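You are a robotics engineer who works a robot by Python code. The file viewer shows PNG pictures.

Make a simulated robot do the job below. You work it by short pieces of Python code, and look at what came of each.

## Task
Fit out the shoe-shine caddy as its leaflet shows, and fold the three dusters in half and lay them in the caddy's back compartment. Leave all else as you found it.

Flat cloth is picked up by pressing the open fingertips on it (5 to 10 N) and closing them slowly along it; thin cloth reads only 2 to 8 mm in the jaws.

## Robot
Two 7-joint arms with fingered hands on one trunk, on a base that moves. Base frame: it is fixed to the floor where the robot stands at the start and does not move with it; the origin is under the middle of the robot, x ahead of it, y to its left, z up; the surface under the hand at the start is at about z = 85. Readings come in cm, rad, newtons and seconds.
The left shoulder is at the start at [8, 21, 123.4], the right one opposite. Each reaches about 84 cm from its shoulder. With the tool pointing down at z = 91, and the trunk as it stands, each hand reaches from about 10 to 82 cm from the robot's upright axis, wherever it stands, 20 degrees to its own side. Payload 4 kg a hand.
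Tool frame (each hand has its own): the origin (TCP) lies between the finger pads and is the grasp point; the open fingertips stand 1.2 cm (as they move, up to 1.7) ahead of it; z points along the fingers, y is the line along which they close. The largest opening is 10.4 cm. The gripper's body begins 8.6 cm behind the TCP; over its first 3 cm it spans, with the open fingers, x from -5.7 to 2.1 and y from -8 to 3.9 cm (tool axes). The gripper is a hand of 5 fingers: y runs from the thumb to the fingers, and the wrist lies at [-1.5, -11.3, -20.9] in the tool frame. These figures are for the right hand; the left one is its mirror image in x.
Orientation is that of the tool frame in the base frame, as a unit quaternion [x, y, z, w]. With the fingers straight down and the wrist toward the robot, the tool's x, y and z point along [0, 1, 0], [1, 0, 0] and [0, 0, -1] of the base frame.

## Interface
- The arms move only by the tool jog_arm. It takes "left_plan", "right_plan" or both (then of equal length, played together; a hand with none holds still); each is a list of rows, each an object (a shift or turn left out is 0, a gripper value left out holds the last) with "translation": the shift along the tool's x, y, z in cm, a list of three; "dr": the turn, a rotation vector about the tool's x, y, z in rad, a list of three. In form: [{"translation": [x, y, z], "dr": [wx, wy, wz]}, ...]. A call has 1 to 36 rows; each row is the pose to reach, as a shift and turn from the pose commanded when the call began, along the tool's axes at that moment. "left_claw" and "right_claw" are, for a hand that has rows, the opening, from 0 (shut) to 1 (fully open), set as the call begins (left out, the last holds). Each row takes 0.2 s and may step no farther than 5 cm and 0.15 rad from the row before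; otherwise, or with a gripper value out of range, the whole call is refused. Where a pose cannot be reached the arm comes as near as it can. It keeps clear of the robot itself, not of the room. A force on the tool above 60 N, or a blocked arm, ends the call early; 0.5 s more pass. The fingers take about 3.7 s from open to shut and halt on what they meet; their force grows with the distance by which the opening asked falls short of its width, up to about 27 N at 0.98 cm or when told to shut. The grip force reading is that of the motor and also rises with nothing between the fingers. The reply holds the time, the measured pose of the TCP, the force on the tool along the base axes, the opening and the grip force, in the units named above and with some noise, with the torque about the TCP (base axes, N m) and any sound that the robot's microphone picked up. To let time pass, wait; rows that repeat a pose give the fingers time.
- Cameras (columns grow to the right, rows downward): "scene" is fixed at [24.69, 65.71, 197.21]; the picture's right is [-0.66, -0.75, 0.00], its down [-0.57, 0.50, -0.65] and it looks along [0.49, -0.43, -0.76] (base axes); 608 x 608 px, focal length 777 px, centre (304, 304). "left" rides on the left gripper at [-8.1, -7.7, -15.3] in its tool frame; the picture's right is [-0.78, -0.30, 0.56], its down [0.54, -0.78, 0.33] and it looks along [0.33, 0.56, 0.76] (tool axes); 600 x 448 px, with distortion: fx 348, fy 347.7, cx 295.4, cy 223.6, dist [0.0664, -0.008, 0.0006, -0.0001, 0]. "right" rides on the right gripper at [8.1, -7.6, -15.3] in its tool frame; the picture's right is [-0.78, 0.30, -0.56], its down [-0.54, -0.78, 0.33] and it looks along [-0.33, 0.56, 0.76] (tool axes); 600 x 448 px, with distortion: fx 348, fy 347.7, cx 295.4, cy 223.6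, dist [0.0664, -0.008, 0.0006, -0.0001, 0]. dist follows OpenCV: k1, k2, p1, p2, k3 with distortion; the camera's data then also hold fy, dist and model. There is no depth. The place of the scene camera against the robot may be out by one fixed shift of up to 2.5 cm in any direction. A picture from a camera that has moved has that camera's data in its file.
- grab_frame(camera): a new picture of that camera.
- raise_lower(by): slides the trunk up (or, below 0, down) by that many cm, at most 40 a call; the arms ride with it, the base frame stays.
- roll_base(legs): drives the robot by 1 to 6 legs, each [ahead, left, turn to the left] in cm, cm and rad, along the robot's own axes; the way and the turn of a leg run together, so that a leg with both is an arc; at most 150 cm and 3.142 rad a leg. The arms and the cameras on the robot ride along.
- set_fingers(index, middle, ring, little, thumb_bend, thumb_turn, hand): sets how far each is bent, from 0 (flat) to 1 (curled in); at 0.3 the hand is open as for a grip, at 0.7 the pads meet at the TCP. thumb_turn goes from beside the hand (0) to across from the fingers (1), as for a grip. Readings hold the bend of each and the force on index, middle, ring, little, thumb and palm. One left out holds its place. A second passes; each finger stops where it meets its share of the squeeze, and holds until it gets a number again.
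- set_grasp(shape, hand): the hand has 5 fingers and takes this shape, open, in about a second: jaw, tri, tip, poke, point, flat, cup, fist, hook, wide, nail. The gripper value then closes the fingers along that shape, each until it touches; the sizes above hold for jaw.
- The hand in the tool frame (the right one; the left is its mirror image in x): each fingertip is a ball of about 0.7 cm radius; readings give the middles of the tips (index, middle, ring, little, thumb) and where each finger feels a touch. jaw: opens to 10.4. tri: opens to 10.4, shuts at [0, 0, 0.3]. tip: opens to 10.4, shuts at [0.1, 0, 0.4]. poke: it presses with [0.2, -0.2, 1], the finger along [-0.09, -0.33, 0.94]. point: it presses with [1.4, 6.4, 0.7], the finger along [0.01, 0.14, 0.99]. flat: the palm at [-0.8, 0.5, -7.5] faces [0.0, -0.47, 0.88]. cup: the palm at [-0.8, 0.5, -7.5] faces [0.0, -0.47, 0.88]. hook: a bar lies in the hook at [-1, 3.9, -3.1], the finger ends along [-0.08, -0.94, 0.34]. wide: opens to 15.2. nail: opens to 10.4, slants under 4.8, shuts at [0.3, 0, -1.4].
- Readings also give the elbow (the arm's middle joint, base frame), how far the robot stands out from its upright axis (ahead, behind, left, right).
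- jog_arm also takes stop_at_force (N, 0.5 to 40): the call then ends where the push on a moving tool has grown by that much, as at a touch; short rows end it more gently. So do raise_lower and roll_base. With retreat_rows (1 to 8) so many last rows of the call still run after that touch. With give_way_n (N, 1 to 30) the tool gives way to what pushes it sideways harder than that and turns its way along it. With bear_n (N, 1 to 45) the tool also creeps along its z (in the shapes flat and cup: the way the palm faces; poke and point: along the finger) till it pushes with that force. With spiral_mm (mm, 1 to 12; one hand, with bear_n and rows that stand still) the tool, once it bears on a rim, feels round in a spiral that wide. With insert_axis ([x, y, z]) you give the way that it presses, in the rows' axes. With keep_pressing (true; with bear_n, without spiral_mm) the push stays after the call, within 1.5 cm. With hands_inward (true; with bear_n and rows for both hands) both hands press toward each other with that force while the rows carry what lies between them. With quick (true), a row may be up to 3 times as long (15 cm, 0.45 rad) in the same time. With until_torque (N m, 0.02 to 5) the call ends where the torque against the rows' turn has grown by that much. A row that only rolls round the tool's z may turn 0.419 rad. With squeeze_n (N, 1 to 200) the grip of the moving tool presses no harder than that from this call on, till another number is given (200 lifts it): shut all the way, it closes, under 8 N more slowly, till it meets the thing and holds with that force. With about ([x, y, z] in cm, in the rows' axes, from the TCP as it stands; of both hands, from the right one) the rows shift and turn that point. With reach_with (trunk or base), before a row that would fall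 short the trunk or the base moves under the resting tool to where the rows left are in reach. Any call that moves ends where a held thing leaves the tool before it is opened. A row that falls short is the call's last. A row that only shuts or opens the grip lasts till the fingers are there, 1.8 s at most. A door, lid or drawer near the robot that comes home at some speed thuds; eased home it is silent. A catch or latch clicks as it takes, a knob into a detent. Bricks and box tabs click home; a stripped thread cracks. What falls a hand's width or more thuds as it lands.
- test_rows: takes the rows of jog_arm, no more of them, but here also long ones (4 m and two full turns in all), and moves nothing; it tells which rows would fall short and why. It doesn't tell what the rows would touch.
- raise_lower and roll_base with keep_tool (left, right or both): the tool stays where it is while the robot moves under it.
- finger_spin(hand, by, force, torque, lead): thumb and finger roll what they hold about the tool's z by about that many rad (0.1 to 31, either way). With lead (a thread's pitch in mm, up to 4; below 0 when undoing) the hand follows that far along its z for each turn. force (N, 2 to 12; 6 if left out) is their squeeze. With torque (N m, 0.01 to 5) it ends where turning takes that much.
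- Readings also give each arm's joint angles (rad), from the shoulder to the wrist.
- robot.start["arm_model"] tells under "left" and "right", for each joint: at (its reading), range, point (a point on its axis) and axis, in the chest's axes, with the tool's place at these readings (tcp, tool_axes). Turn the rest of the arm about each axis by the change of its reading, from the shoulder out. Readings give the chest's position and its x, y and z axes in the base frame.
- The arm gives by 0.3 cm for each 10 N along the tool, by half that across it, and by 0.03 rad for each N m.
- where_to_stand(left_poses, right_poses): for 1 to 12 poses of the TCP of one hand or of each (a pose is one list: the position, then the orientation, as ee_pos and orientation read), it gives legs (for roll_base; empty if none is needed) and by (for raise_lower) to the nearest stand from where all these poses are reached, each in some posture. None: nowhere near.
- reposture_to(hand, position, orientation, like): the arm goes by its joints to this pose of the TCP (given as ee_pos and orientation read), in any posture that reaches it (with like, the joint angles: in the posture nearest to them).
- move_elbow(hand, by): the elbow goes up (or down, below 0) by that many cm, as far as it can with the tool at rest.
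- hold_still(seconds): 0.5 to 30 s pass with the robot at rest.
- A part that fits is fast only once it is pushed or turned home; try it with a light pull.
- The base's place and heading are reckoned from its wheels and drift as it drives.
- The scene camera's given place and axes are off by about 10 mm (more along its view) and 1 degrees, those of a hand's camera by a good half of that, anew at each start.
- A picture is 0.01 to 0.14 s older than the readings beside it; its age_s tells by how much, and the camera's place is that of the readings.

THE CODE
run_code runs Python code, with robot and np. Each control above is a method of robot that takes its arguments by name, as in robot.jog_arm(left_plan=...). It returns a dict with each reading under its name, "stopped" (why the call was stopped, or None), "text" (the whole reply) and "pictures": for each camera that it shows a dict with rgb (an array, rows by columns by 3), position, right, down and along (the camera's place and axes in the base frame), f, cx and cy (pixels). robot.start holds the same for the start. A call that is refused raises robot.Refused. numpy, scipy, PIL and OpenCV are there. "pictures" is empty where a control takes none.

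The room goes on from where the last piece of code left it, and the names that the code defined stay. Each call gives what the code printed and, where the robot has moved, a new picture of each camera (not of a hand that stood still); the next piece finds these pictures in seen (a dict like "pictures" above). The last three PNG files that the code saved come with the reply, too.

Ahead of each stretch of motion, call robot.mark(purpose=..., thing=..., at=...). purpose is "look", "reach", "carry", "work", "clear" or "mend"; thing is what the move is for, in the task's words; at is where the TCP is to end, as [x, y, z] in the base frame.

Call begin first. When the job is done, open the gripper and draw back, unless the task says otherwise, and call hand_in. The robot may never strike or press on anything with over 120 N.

Request:
begin()

```text
The code runs in /workdir/runs/start0.
time: 0.0
left_ee_pos: [41.61, 22.09, 100.44]
left_orientation: [0.706, 0.708, 0.002, -0.002]
left_wrist_force: [0.0, 0.0, 0.0]
left_torque: [0.0, 0.0, 0.0]
left_width: 10.36
left_grasp_force: 0.0
left_shape: jaw
left_bend: [0.3, 0.3, 0.3, 0.3, 0.3, 0.97]
left_finger forces: [0.0, 0.0, 0.0, 0.0, 0.0, 0.1]
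left_fingertips: [[-0.63, 5.74, 0.28], [1.07, 5.86, 0.4], [2.81, 6.03, 0.08], [4.28, 5.67, -1.89], [0.01, -5.9, 0.23]]
left_joint angles: [1.164, 0.862, -1.286, 2.253, 0.628, -1.702, 0.653]
left_elbow: [15.1, 42.3, 103.4]
right_ee_pos: [58.69, -17.66, 100.57]
right_orientation: [0.707, 0.707, -0.001, 0.001]
right_wrist_force: [0.0, 0.0, 0.0]
right_torque: [0.0, 0.0, 0.0]
right_width: 10.36
right_grasp_force: 0.1
right_shape: jaw
right_bend: [0.3, 0.3, 0.3, 0.3, 0.3, 0.97]
right_finger forces: [0.0, 0.0, 0.0, 0.0, 0.0, 0.0]
right_fingertips: [[0.62, 5.77, 0.22], [-1.05, 5.95, 0.41], [-2.79, 5.86, 0.02], [-4.29, 5.72, -1.92], [-0.04, -5.86, 0.21]]
right_joint angles: [-0.012, 0.731, -0.047, 1.59, -0.005, -1.674, 0.054]
right_elbow: [26.5, -20.9, 99.7]
trunk travel left (down, up): [-60.9, 23.1]
robot x, y, heading: [-0.03, 0.16, 0.001]
stands out: [66.0, 27.0, 50.0, 28.0]
chest position: [0.3, 0.07, 123.38]
chest axes: [[1.0, 0.0, -0.0025], [0.0, 1.0, -0.0006], [0.0025, 0.0006, 1.0]]
at 0 s; pictures: scene, right, left
```

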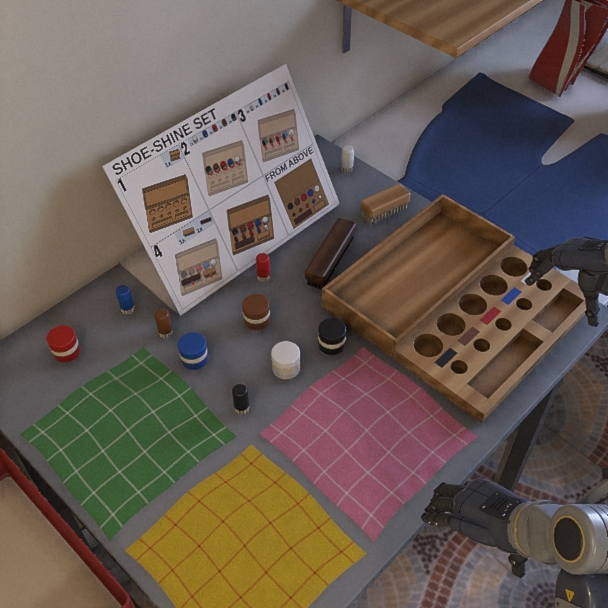

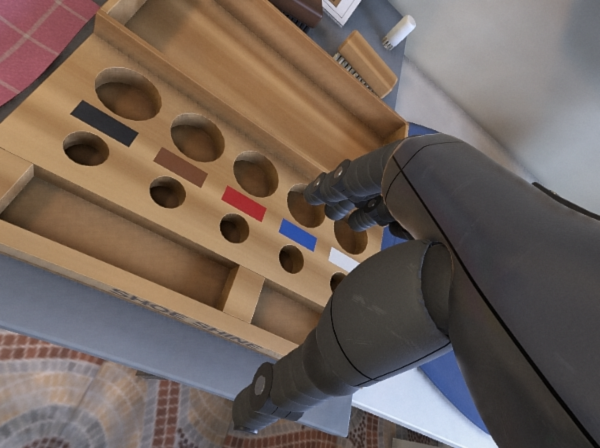

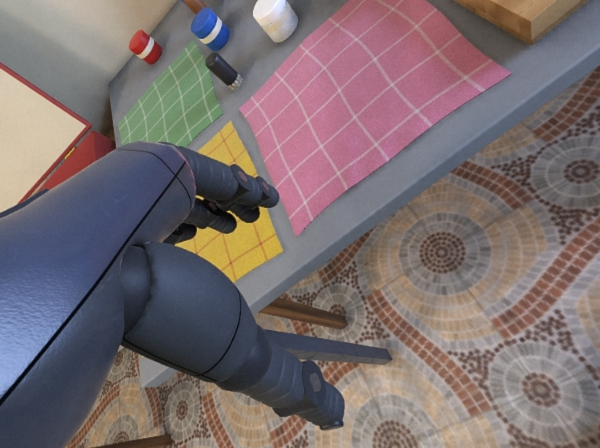

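```python
import cv2, os
from PIL import Image
print(robot.start.keys())
P=robot.start['pictures']
for k,v in P.items():
    print(k,{a:(b if a!='rgb' else b.shape) for a,b in v.items()})
print(robot.start['arm_model'])
def save(img,name): Image.fromarray(np.clip(img,0,255).astype(np.uint8)).save(name)
def crop(img,x0,y0,x1,y1,s,name):
    c=cv2.resize(img[y0:y1,x0:x1],None,fx=s,fy=s,interpolation=cv2.INTER_CUBIC); save(c,name); return c
fr=[]
for i in range(12):
    r=robot.grab_frame(camera='scene')
    if i==0: print(r.keys())
    fr.append((r['pictures']['scene'] if 'pictures' in r else r)['rgb'].astype(float))
S0=np.mean(fr,0)
crop(S0,90,50,360,320,4,'leaf.png')
crop(S0,290,130,608,440,3.5,'caddy.png')
crop(S0,0,230,370,440,3,'items.png');
```

```text
dict_keys(['stopped', 'text', 'time', 'left_ee_pos', 'left_orientation', 'left_wrist_force', 'left_torque', 'left_width', 'left_grasp_force', 'left_shape', 'left_bend', 'left_finger forces', 'left_fingertips', 'left_joint angles', 'left_elbow', 'right_ee_pos', 'right_orientation', 'right_wrist_force', 'right_torque', 'right_width', 'right_grasp_force', 'right_shape', 'right_bend', 'right_finger forces', 'right_fingertips', 'right_joint angles', 'right_elbow', 'trunk travel left (down, up)', 'robot x, y, heading', 'stands out', 'chest position', 'chest axes', 'pictures', 'arm_model'])
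scene {'position': array([ 24.69,  65.71, 197.21]), 'right': array([-0.6602, -0.7511,  0.    ]), 'down': array([-0.5679,  0.4992, -0.6545]), 'along': array([ 0.4916, -0.4321, -0.7561]), 'f': 776.7, 'cx': 304.0, 'cy': 304.0, 'age_s': 0.084, 'rgb': (608, 608, 3)}
right {'position': array([ 51.05,  -9.54, 115.84]), 'right': array([ 0.2965, -0.7743,  0.559 ]), 'down': array([-0.7768, -0.5361, -0.3305]), 'along': array([ 0.5556, -0.3362, -0.7605]), 'f': 348.0, 'cx': 295.4, 'cy': 223.6, 'fy': 347.7, 'dist': array([ 0.0664, -0.008 ,  0.0006, -0.0001,  0.    ]), 'model': 'radial', 'age_s': 0.023, 'rgb': (448, 600, 3)}
left {'position': array([ 34.06,  13.9 , 115.63]), 'right': array([-0.2944, -0.7734, -0.5615]), 'down': array([-0.7773,  0.5356, -0.3301]), 'along': array([ 0.5559,  0.3393, -0.7588]), 'f': 348.0, 'cx': 295.4, 'cy': 223.6, 'fy': 347.7, 'dist': array([ 0.0664, -0.008 ,  0.0006, -0.0001,  0.    ]), 'model': 'radial', 'age_s': 0.028, 'rgb': (448, 600, 3)}
{'left': {'at': [1.16344, 0.86254, -1.28666, 2.25374, 0.62814, -1.70135, 0.65293], 'range': [[-1.8675, 1.8675], [-1.15192, 2.16421], [-2.56563, 2.56563], [0.03491, 2.56563], [-2.86234, 2.86234], [-2.00713, 2.00713], [-3.00197, 3.00197]], 'point': [[7.68, 20.93, 7.04], [7.7, 20.93, 0.04], [10.42, 27.21, -5.8], [14.86, 42.29, -19.87], [18.46, 35.66, -13.6], [29.65, 23.31, -1.83], [33.89, 23.36, -7.4]], 'axis': [[-0.0025, -0.0006, 1.0], [0.9182, -0.3961, 0.002], [-0.3025, -0.6977, 0.6494], [0.0119, -0.684, -0.7294], [-0.5485, 0.6054, -0.5767], [-0.4817, -0.7926, -0.3739], [-0.6063, -0.0066, 0.7952]], 'slides': [False, False, False, False, False, False, False], 'tcp': [41.11, 21.98, -22.7], 'tool_axes': [[-0.0018, 1.0, 0.0069], [1.0, 0.0017, 0.0056], [0.0056, 0.007, -1.0]]}, 'right': {'at': [-0.01274, 0.73077, -0.04747,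 1.59087, -0.00524, -1.67447, 0.0548], 'range': [[-1.8675, 1.8675], [-1.15192, 2.16421], [-2.56563, 2.56563], [0.03491, 2.56563], [-2.86234, 2.86234], [-2.00713, 2.00713], [-3.00197, 3.00197]], 'point': [[7.68, -21.07, 7.02], [7.7, -21.07, 0.02], [13.72, -20.99, -6.67], [26.29, -20.92, -23.61], [31.91, -20.39, -15.59], [46.76, -19.24, -1.65], [51.0, -19.25, -7.23]], 'axis': [[0.0025, 0.0006, -1.0], [0.0127, -0.9999, -0.0005], [0.6692, 0.0089, -0.743], [0.048, -0.9984, 0.0313], [0.728, 0.0564, 0.6833], [0.0443, -0.9984, 0.0351], [0.6052, -0.0011, -0.7961]], 'slides': [False, False, False, False, False, False, False], 'tcp': [58.2, -17.78, -22.53], 'tool_axes': [[-0.0008, 1.0, -0.002], [1.0, 0.0008, 0.0042], [0.0042, -0.002, -1.0]]}}
dict_keys(['stopped', 'text', 'taken', 'pictures'])
at 0 s; pictures: leaf.png, caddy.png, items.png
```

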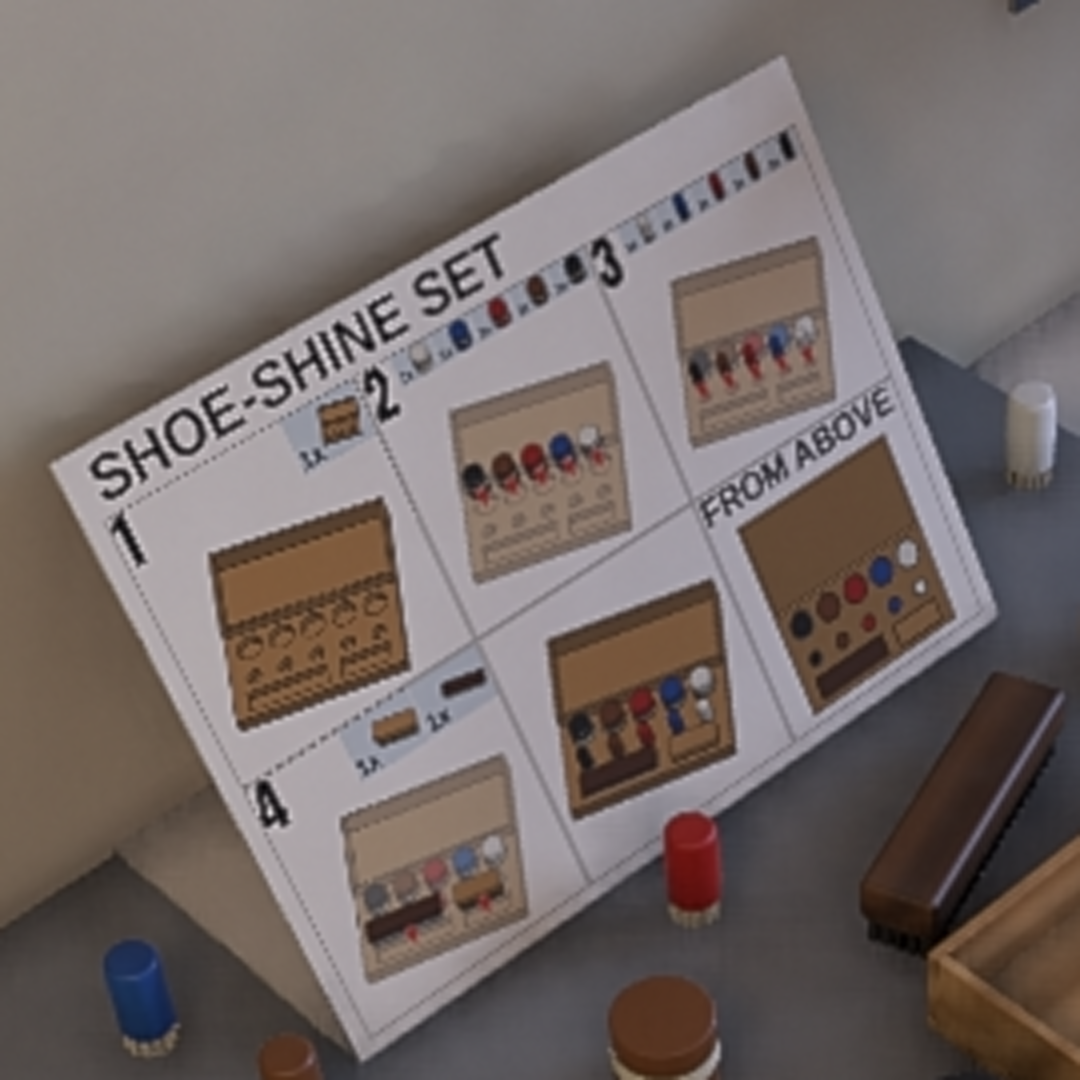

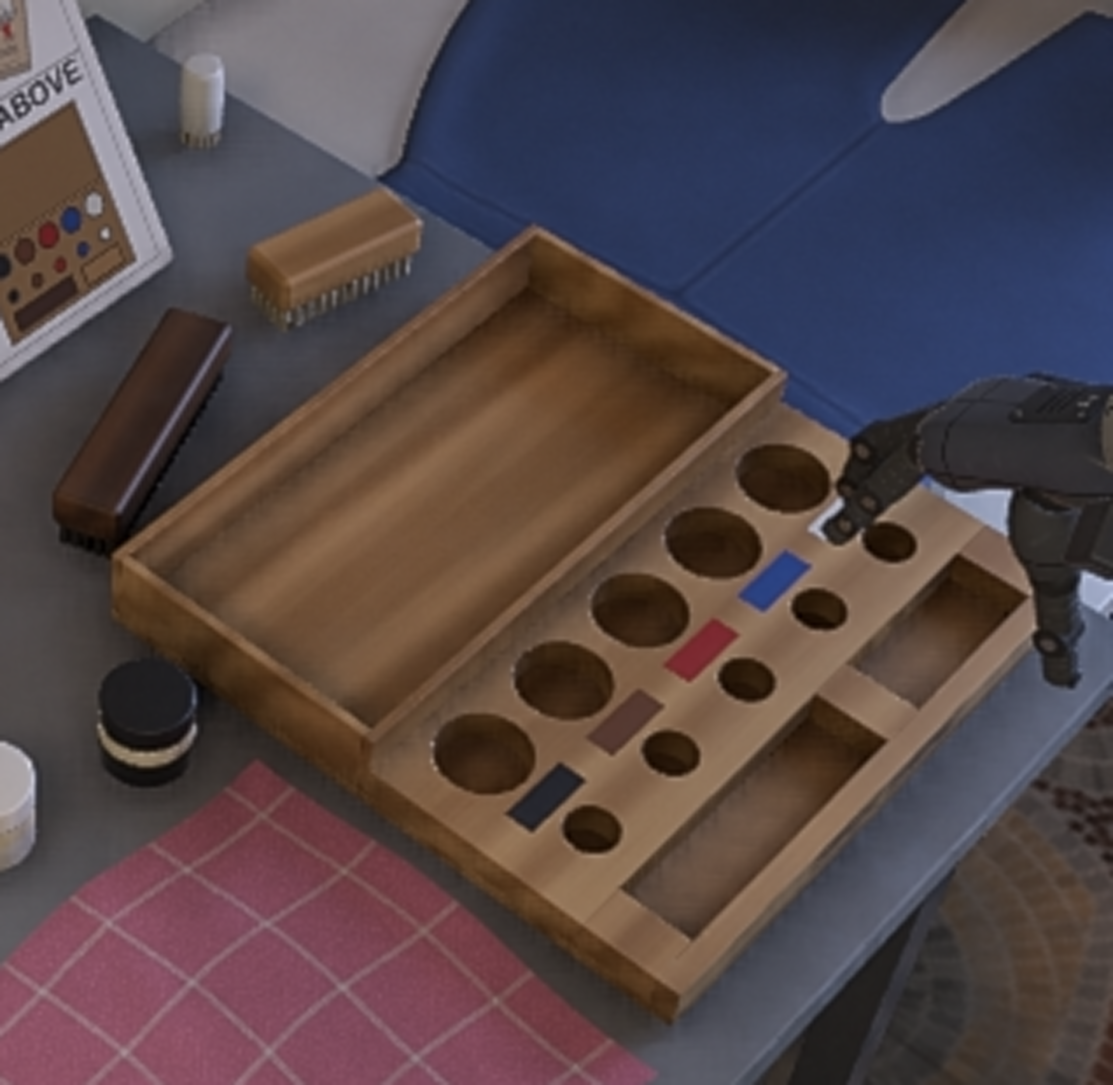

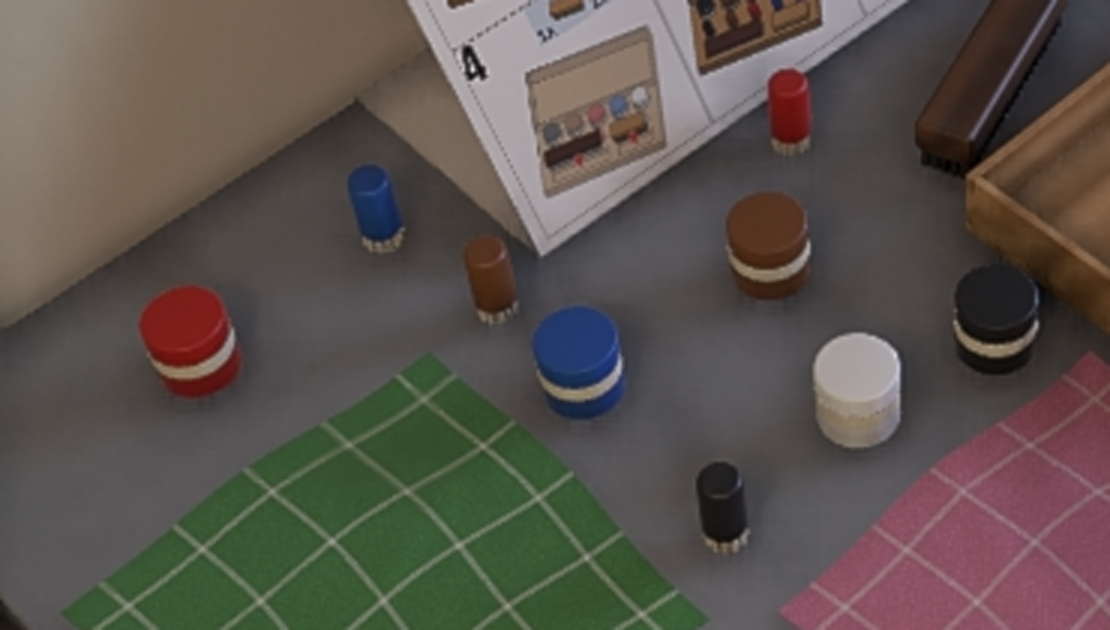

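```python
from scipy.spatial.transform import Rotation as Rot
from scipy.optimize import least_squares
np.set_printoptions(precision=2,suppress=True,linewidth=150)
def camK(c): return np.array([[c['f'],0,c['cx']],[0,c.get('fy',c['f']),c['cy']],[0,0,1.]])
def camR(c): return np.array([c['right'],c['down'],c['along']],float)
def ray(c,uv):
    uv=np.array(uv,float).reshape(-1,1,2)
    n=cv2.undistortPoints(uv,camK(c),np.array(c.get('dist',np.zeros(5)),float)).reshape(-1,2)
    d=np.c_[n,np.ones(len(n))]@camR(c)
    return d/np.linalg.norm(d,axis=1)[:,None]
def onz(c,uv,z):
    d=ray(c,uv);p=np.array(c['position'],float)
    o=p+d*((z-p[2])/d[:,2])[:,None]
    return o[0] if np.ndim(uv)==1 else o
def proj(c,X):
    X=np.array(X,float);one=X.ndim==1
    q=(X.reshape(-1,3)-c['position'])@camR(c).T
    x=q[:,0]/q[:,2];y=q[:,1]/q[:,2]
    k1,k2,p1,p2,k3=c.get('dist',np.zeros(5));r2=x*x+y*y
    g=1+k1*r2+k2*r2*r2+k3*r2**3
    xd=x*g+2*p1*x*y+p2*(r2+2*x*x);yd=y*g+p1*(r2+2*y*y)+2*p2*x*y
    o=np.c_[c['f']*xd+c['cx'],c.get('fy',c['f'])*yd+c['cy']]
    o[(q[:,2]<=0)|(r2>3)]=-1e4
    return o[0] if one else o
def tri(obs):
    A=np.zeros((3,3));b=np.zeros(3)
    for c,uv in obs:
        d=ray(c,uv)[0];M=np.eye(3)-np.outer(d,d);A+=M;b+=M@np.array(c['position'])
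    X=np.linalg.solve(A,b)
    return X,[float(np.round(np.linalg.norm(np.cross(X-c['position'],ray(c,uv)[0])),2)) for c,uv in obs]
def top(c,z,x0,x1,y0,y1,s,name=None,img=None,grid=5):
    # x up, y left
    xs=np.arange(x1,x0,-1/s);ys=np.arange(y1,y0,-1/s)
    Y,X=np.meshgrid(ys,xs)
    uv=proj(c,np.c_[X.ravel(),Y.ravel(),np.full(X.size,z)]).reshape(*X.shape,2).astype(np.float32)
    im=np.clip(cv2.remap((c['rgb'] if img is None else img).astype(np.float32),uv[...,0],uv[...,1],cv2.INTER_CUBIC),0,255).astype(np.uint8).copy()
    if grid:
        ov=im.copy()
        for x in np.arange(np.ceil(x0/grid)*grid,x1,grid):
            r=int(round((x1-x)*s));cv2.line(ov,(0,r),(im.shape[1],r),(0,255,255),1)
        for y in np.arange(np.ceil(y0/grid)*grid,y1,grid):
            r=int(round((y1-y)*s));cv2.line(ov,(r,0),(r,im.shape[0]),(0,255,255),1)
        im=cv2.addWeighted(ov,.3,im,.7,0)
        for x in np.arange(np.ceil(x0/grid)*grid,x1,grid):
            r=int(round((x1-x)*s));cv2.putText(im,'%g'%x,(2,r-2),0,.4,(255,255,0),1)
        for y in np.arange(np.ceil(y0/grid)*grid,y1,grid):
            r=int(round((y1-y)*s));cv2.putText(im,'%g'%y,(r+2,12),0,.4,(255,255,0),1)
    if name: save(im,name)
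    return im
def avg(cam,n=10):
    fr=[robot.grab_frame(camera=cam)['pictures'][cam] for i in range(n)]
    c=dict(fr[-1]);c['rgb']=np.mean([f['rgb'].astype(float) for f in fr],0);return c
CS0=dict(P['scene']);CS0['rgb']=S0
CL0=avg('left');CR0=avg('right')
src=np.float32([[90+50/4,50+463/4],[90+784/4,50+55/4],[90+1000/4,50+612/4],[90+360/4,50+1062/4]])
H=cv2.getPerspectiveTransform(src,np.float32([[0,0],[1400,0],[1400,1000],[0,1000]]))
L=cv2.warpPerspective(S0.astype(np.float32),H,(1400,1000),flags=cv2.INTER_LANCZOS4)
save(L*1.3,'leaf.png')
top(CS0,85,35,125,-45,85,10,'top.png');
```

```text
at 0 s; pictures: leaf.png, top.png
```

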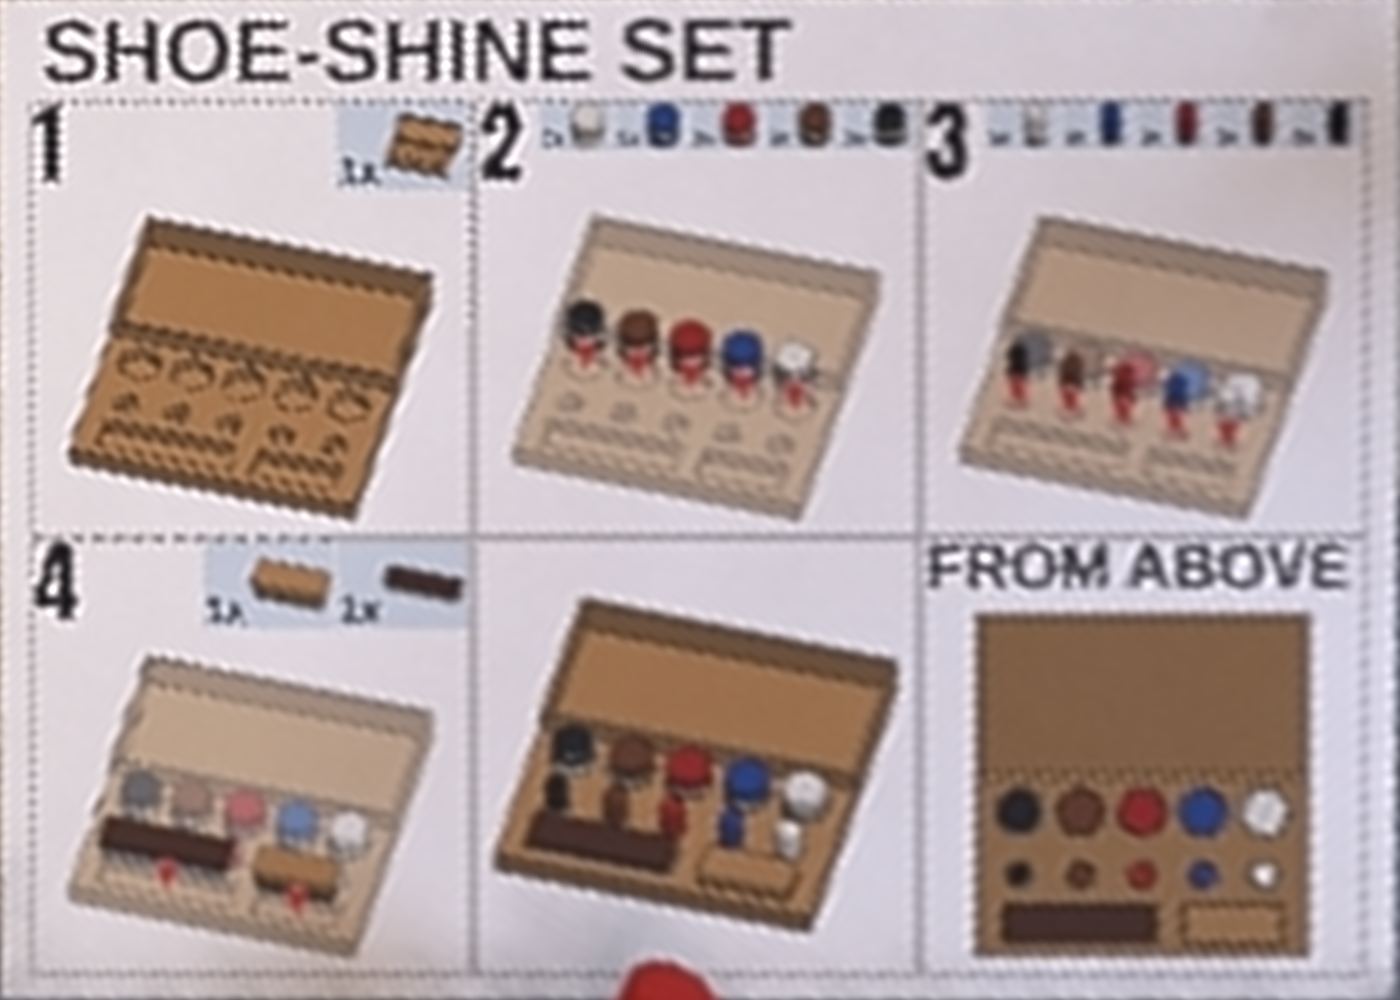

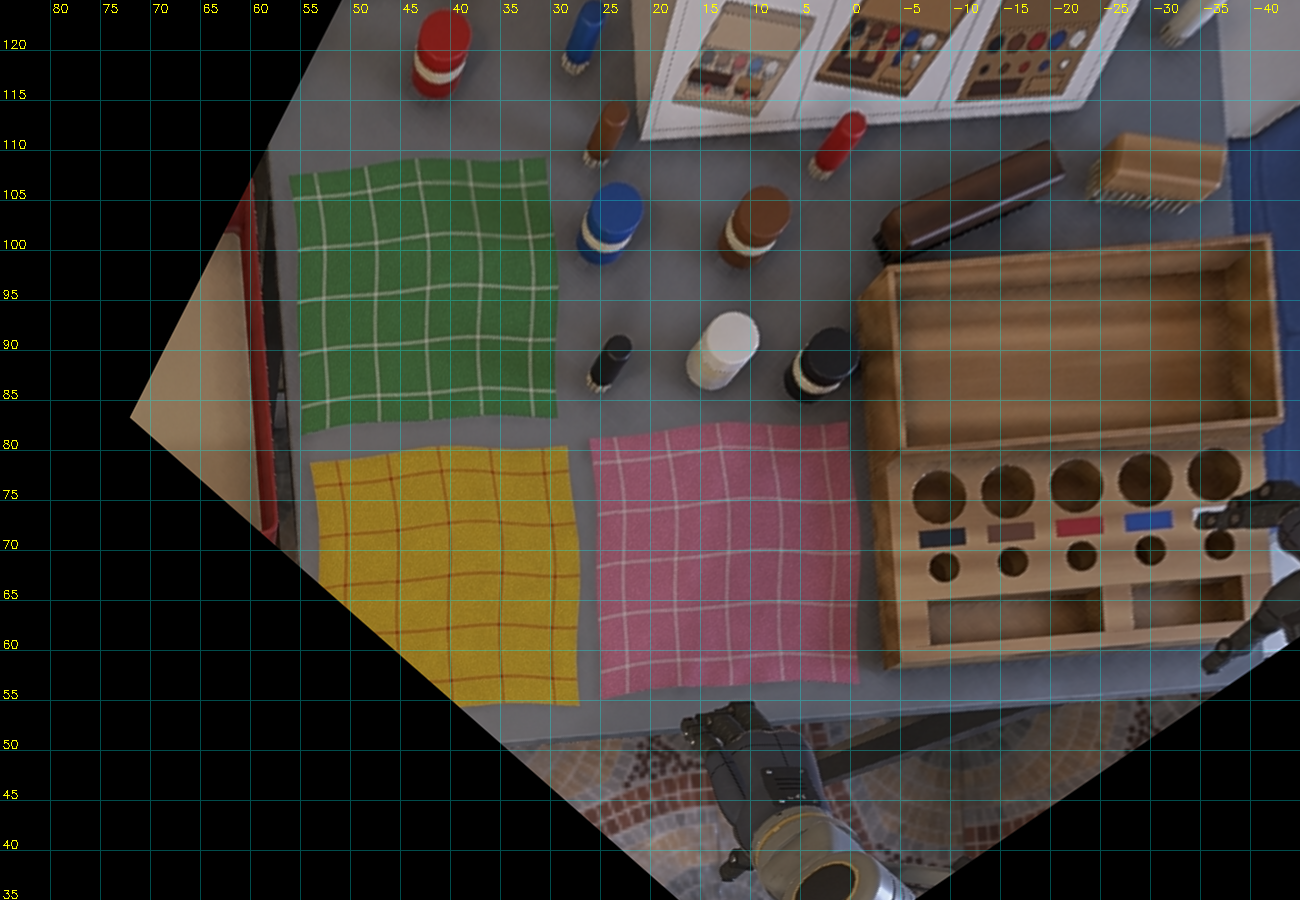

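```python
crop(CR0['rgb']*1.2,0,0,450,350,3,'r.png')
crop(CL0['rgb']*1.2,100,0,600,300,2.8,'l.png')
crop(S0*1.2,0,320,500,608,2.8,'s.png');
```

```text
at 0 s; pictures: r.png, l.png, s.png
```

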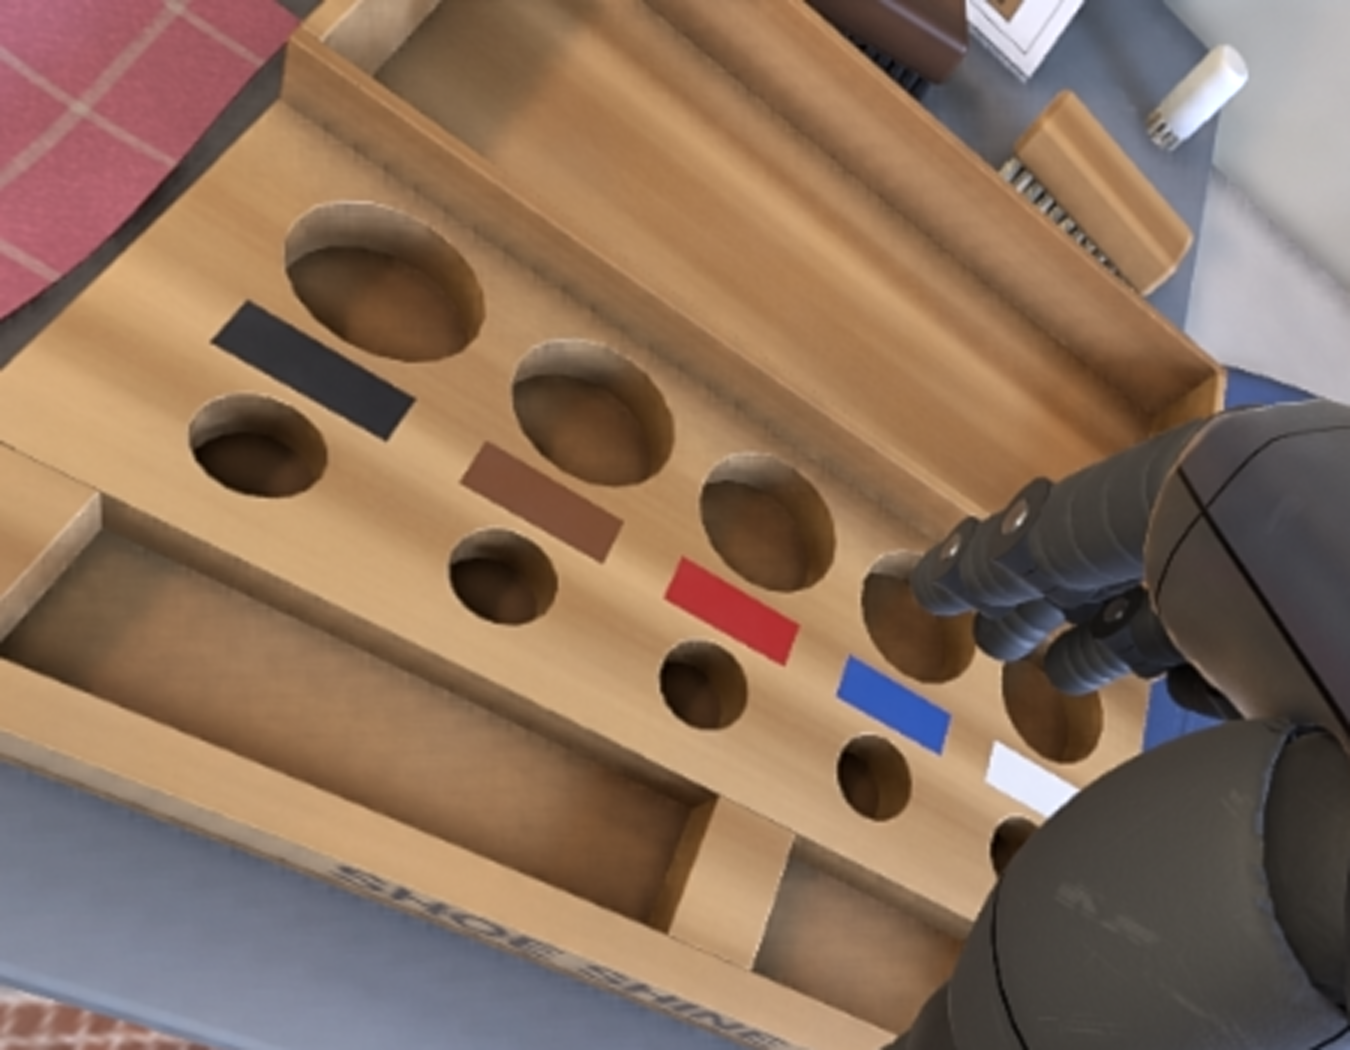

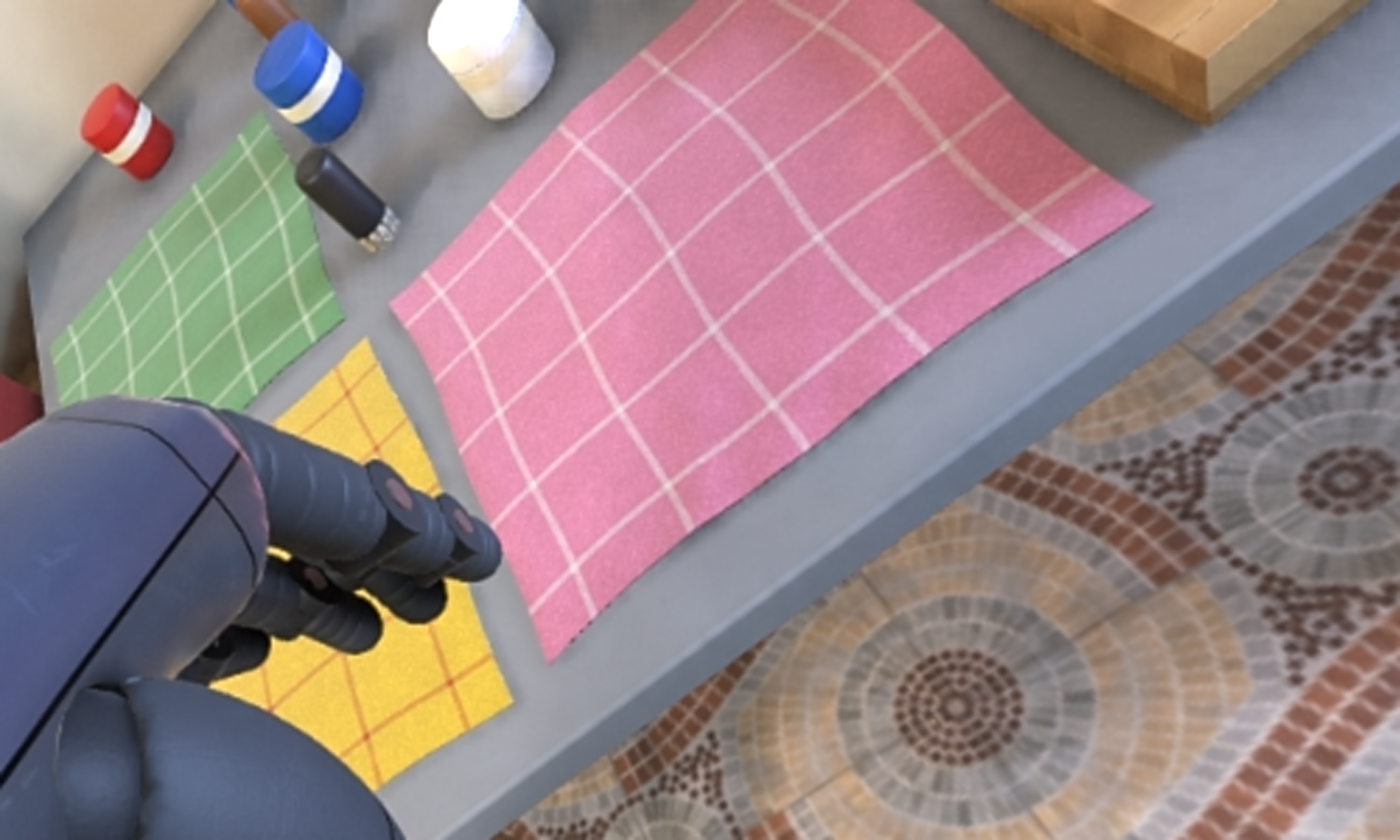

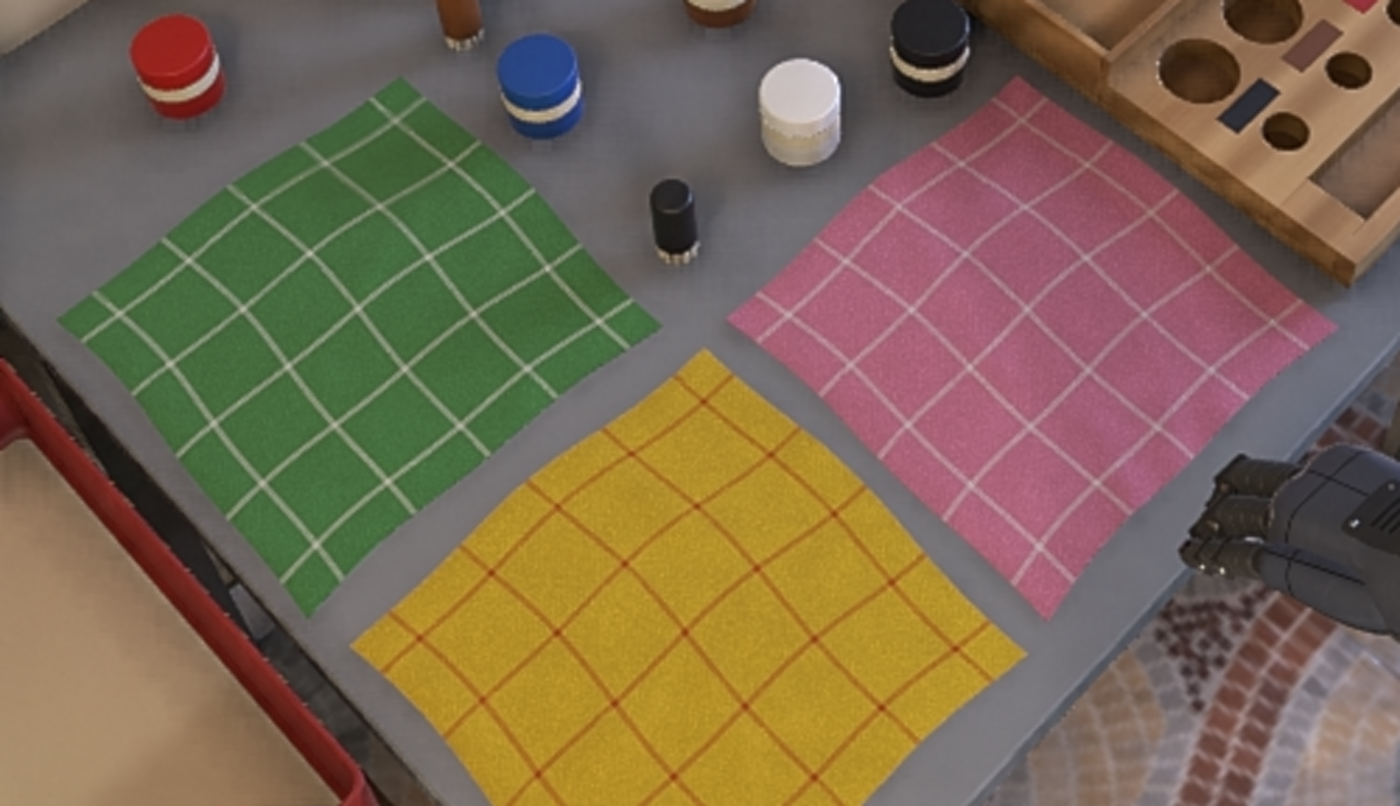

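```python
def cs(p): return (p[0]/2.8,p[1]/2.8+320)
def cl(p): return (p[0]/2.8+100,p[1]/2.8)
def cr(p): return (p[0]/3,p[1]/3)
def cc(p): return (p[0]/3.5+290,p[1]/3.5+130)
SL={'pNL':((1048,620),(550,662)),'pNR':((1337,327),(1153,206)),'pFL':((727,320),(390,305)),
'yFR':((706,348),(366,338)),'yNR':((1027,654),(513,702)),'gNR':((662,326),(344,318)),'gFR':((402,77),(262,112)),'gFL':((58,321),(50,350)),
'p00':((1039,548),(574,568)),'p01':((1097,483),(669,485)),'p02':((1158,427),(773,405)),'p03':((1213,369),(886,313)),'p04':((1272,323),(1023,217)),
'p40':((789,315),(440,294)),'p41':((845,260),(510,223)),'p42':((896,205),(580,146)),'p43':((963,163),(664,71)),'p22':((1029,309),(671,253)),
'p14':((1211,269),(946,147)),'p24':((1155,213),(886,73)),'y04':((956,649),(451,682)),'y44':((705,402),(349,393)),
'tinR':((173,49),(103,113)),'tinB':((538,68),(282,57)),'dK':((672,195),(313,168)),'cFLt':((1355,263),(1207,57)),'cFLb':((1351,285),(1209,124))}
SR={'k0':((509,815),(247,300)),'k1':((561,764),(415,400)),'k2':((584,779),(388,440)),'k3':((532,830),(211,342)),
'n0':((588,738),(485,441)),'n1':((639,689),(623,522)),'n2':((663,705),(604,562)),'n3':((611,754),(459,482)),
'r0':((665,667),(683,557)),'r1':((715,619),(800,626)),'r2':((739,634),(786,666)),'r3':((688,682),(664,597)),
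'b0':((738,597),(850,655)),'b1':((787,550),(951,715)),'b2':((810,565),(942,755)),'b3':((761,612),(836,693)),'w0':((808,528),(995,741)),
'sFL':((622,887),(101,492)),'sFR':((818,694),(719,795)),'sNR':((886,739),(669,932)),'tFL':((848,663),(795,835)),'tNL':((917,708),(752,969)),
'bFL':((371,738),(290,38)),'bBR':((535,226),(1225,372)),'lf':((174,258),(1027,80)),'dW':((204,65),(1232,62))}
OBS=[]
for k,(a,b) in SL.items(): OBS+= [(k,'scene',CS0,cs(a)),(k,'left',CL0,cl(b))]
for k,(a,b) in SR.items(): OBS+= [(k,'scene',CS0,cc(a)),(k,'right',CR0,cr(b))]
OBS+=[('p24','right',CR0,cr((82,108)))]
for k,(a,b) in SL.items(): print(k,*tri([(CS0,cs(a)),(CL0,cl(b))]))
for k,(a,b) in SR.items(): print(k,*tri([(CS0,cc(a)),(CR0,cr(b))]))
print(onz(CR0,cr((82,108)),85.5),onz(CR0,cr((176,5)),85.5),onz(CL0,cl((886,73)),85.5),onz(CL0,cl((946,147)),85.5))
```

```text
pNL [53.53 26.44 88.13] [0.67, 0.67]
pNR [54.87  2.8  88.69] [1.33, 1.33]
pFL [78.81 27.94 87.36] [1.17, 1.17]
yFR [78.17 29.97 87.3 ] [1.16, 1.16]
yNR [52.98 28.49 88.06] [0.63, 0.63]
gNR [81.05 30.96 87.2 ] [1.17, 1.17]
gFR [106.37  32.39  87.01] [1.44, 1.44]
gFL [104.7   57.05  86.83] [1.19, 1.19]
p00 [56.65 24.08 88.06] [0.81, 0.81]
p01 [57.15 19.27 88.29] [0.92, 0.92]
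p02 [57.16 14.63 88.62] [1.05, 1.05]
p03 [57.56  9.94 88.71] [1.24, 1.24]
p04 [57.56  5.17 88.45] [1.27, 1.27]
p40 [76.68 25.05 87.36] [1.2, 1.2]
p41 [77.44 20.2  87.22] [1.28, 1.28]
p42 [78.41 15.41 87.15] [1.38, 1.38]
p43 [77.93 10.48 87.37] [1.45, 1.45]
p22 [67.61 14.6  87.79] [1.25, 1.25]
p14 [62.5   5.02 88.02] [1.39, 1.39]
p24 [67.49  4.62 87.9 ] [1.43, 1.43]
y04 [55.66 31.01 87.74] [0.67, 0.67]
y44 [75.58 32.05 87.21] [1.06, 1.06]
tinR [114.46  42.96  91.25] [1.28, 1.28]
tinB [98.29 27.05 91.44] [1.31, 1.31]
dK [84.97 26.95 92.17] [1.33, 1.33]
cFLt [56.73 -0.17 90.19] [1.41, 1.41]
cFLb [56.28  0.17 88.49] [1.51, 1.51]
k0 [67.86 -2.01 91.88] [0.82, 0.82]
k1 [68.12 -5.97 92.08] [0.91, 0.91]
k2 [66.69 -6.09 92.18] [0.93, 0.93]
k3 [66.43 -2.14 91.95] [0.89, 0.89]
n0 [68.08 -7.82 92.47] [0.99, 0.99]
n1 [ 68.27 -11.69  92.78] [1.07, 1.07]
n2 [ 66.77 -11.75  92.95] [1.04, 1.04]
n3 [66.62 -7.9  92.56] [1.0, 1.0]
r0 [ 68.24 -13.49  93.05] [1.08, 1.08]
r1 [ 68.41 -17.31  93.38] [1.21, 1.21]
r2 [ 66.81 -17.24  93.73] [1.19, 1.19]
r3 [ 66.73 -13.49  93.27] [1.09, 1.09]
b0 [ 68.48 -19.05  93.55] [1.27, 1.27]
b1 [ 68.8  -23.01  93.64] [1.45, 1.45]
b2 [ 67.19 -22.85  94.01] [1.42, 1.42]
b3 [ 66.87 -18.85  94.  ] [1.26, 1.26]
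w0 [ 69.2  -25.12  93.32] [1.55, 1.55]
sFL [61.59 -2.84 92.34] [0.58, 0.58]
sFR [ 61.36 -16.05  95.71] [0.82, 0.82]
sNR [ 57.5  -15.7   96.86] [0.46, 0.46]
tFL [ 61.15 -17.78  96.66] [0.94, 0.94]
tNL [ 57.08 -16.84  98.61] [0.47, 0.47]
bFL [74.52  0.81 93.2 ] [1.19, 1.19]
bBR [ 95.64 -32.83  92.09] [1.65, 1.65]
lf [110.15 -18.6   88.2 ] [1.56, 1.56]
dW [118.13 -27.9   93.  ] [1.64, 1.64]
[73.42  5.89 85.5 ] [78.59  6.71 85.5 ] [68.93  5.26 85.5 ] [63.73  5.59 85.5 ]
at 0 s; pictures: none, as the robot has not moved
```

```python
OBS=[o for o in OBS if not(o[0]=='p24' and o[1]=='right')]
OBS+=[('p34','right',CR0,cr((82,108))),('p34','scene',CS0,cs((1092,165)))]
st=robot.start
def pose(r,h): return np.array(r[h+'_ee_pos'],float),Rot.from_quat(r[h+'_orientation']).as_matrix()
def tips(r,h):
    p,R=pose(r,h);return p+np.array(r[h+'_fingertips'])@R.T
def mark_img(c,X,box,s,name=None,rad=None,gain=1.5):
    x0,y0,x1,y1=box
    im=np.clip(cv2.resize(c['rgb'][y0:y1,x0:x1].astype(np.float32),None,fx=s,fy=s,interpolation=cv2.INTER_CUBIC)*gain,0,255).astype(np.uint8).copy()
    for x in np.reshape(X,(-1,3)):
        u=(proj(c,x)-[x0,y0])*s
        if abs(u).max()>1e4: continue
        cv2.circle(im,(int(u[0]),int(u[1])),2,(0,255,0),-1)
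        if rad: cv2.circle(im,(int(u[0]),int(u[1])),int(rad*c['f']*s/np.linalg.norm(x-c['position'])),(0,255,0),1)
    if name: save(im,name)
    return im
a=mark_img(CS0,tips(st,'left'),(400,460,560,600),5,rad=.7,gain=2.2)
b=mark_img(CS0,tips(st,'right'),(448,210,608,350),5,rad=.7,gain=2.2)
save(np.hstack([a,b]),'a.png')
a=mark_img(CL0,tips(st,'left'),(160,150,380,448),3.5,rad=.7)
b=mark_img(CR0,tips(st,'right'),(210,150,430,448),3.5,rad=.7)
save(np.hstack([a,b]),'b.png')
```

```text
at 0 s; pictures: a.png, b.png
```

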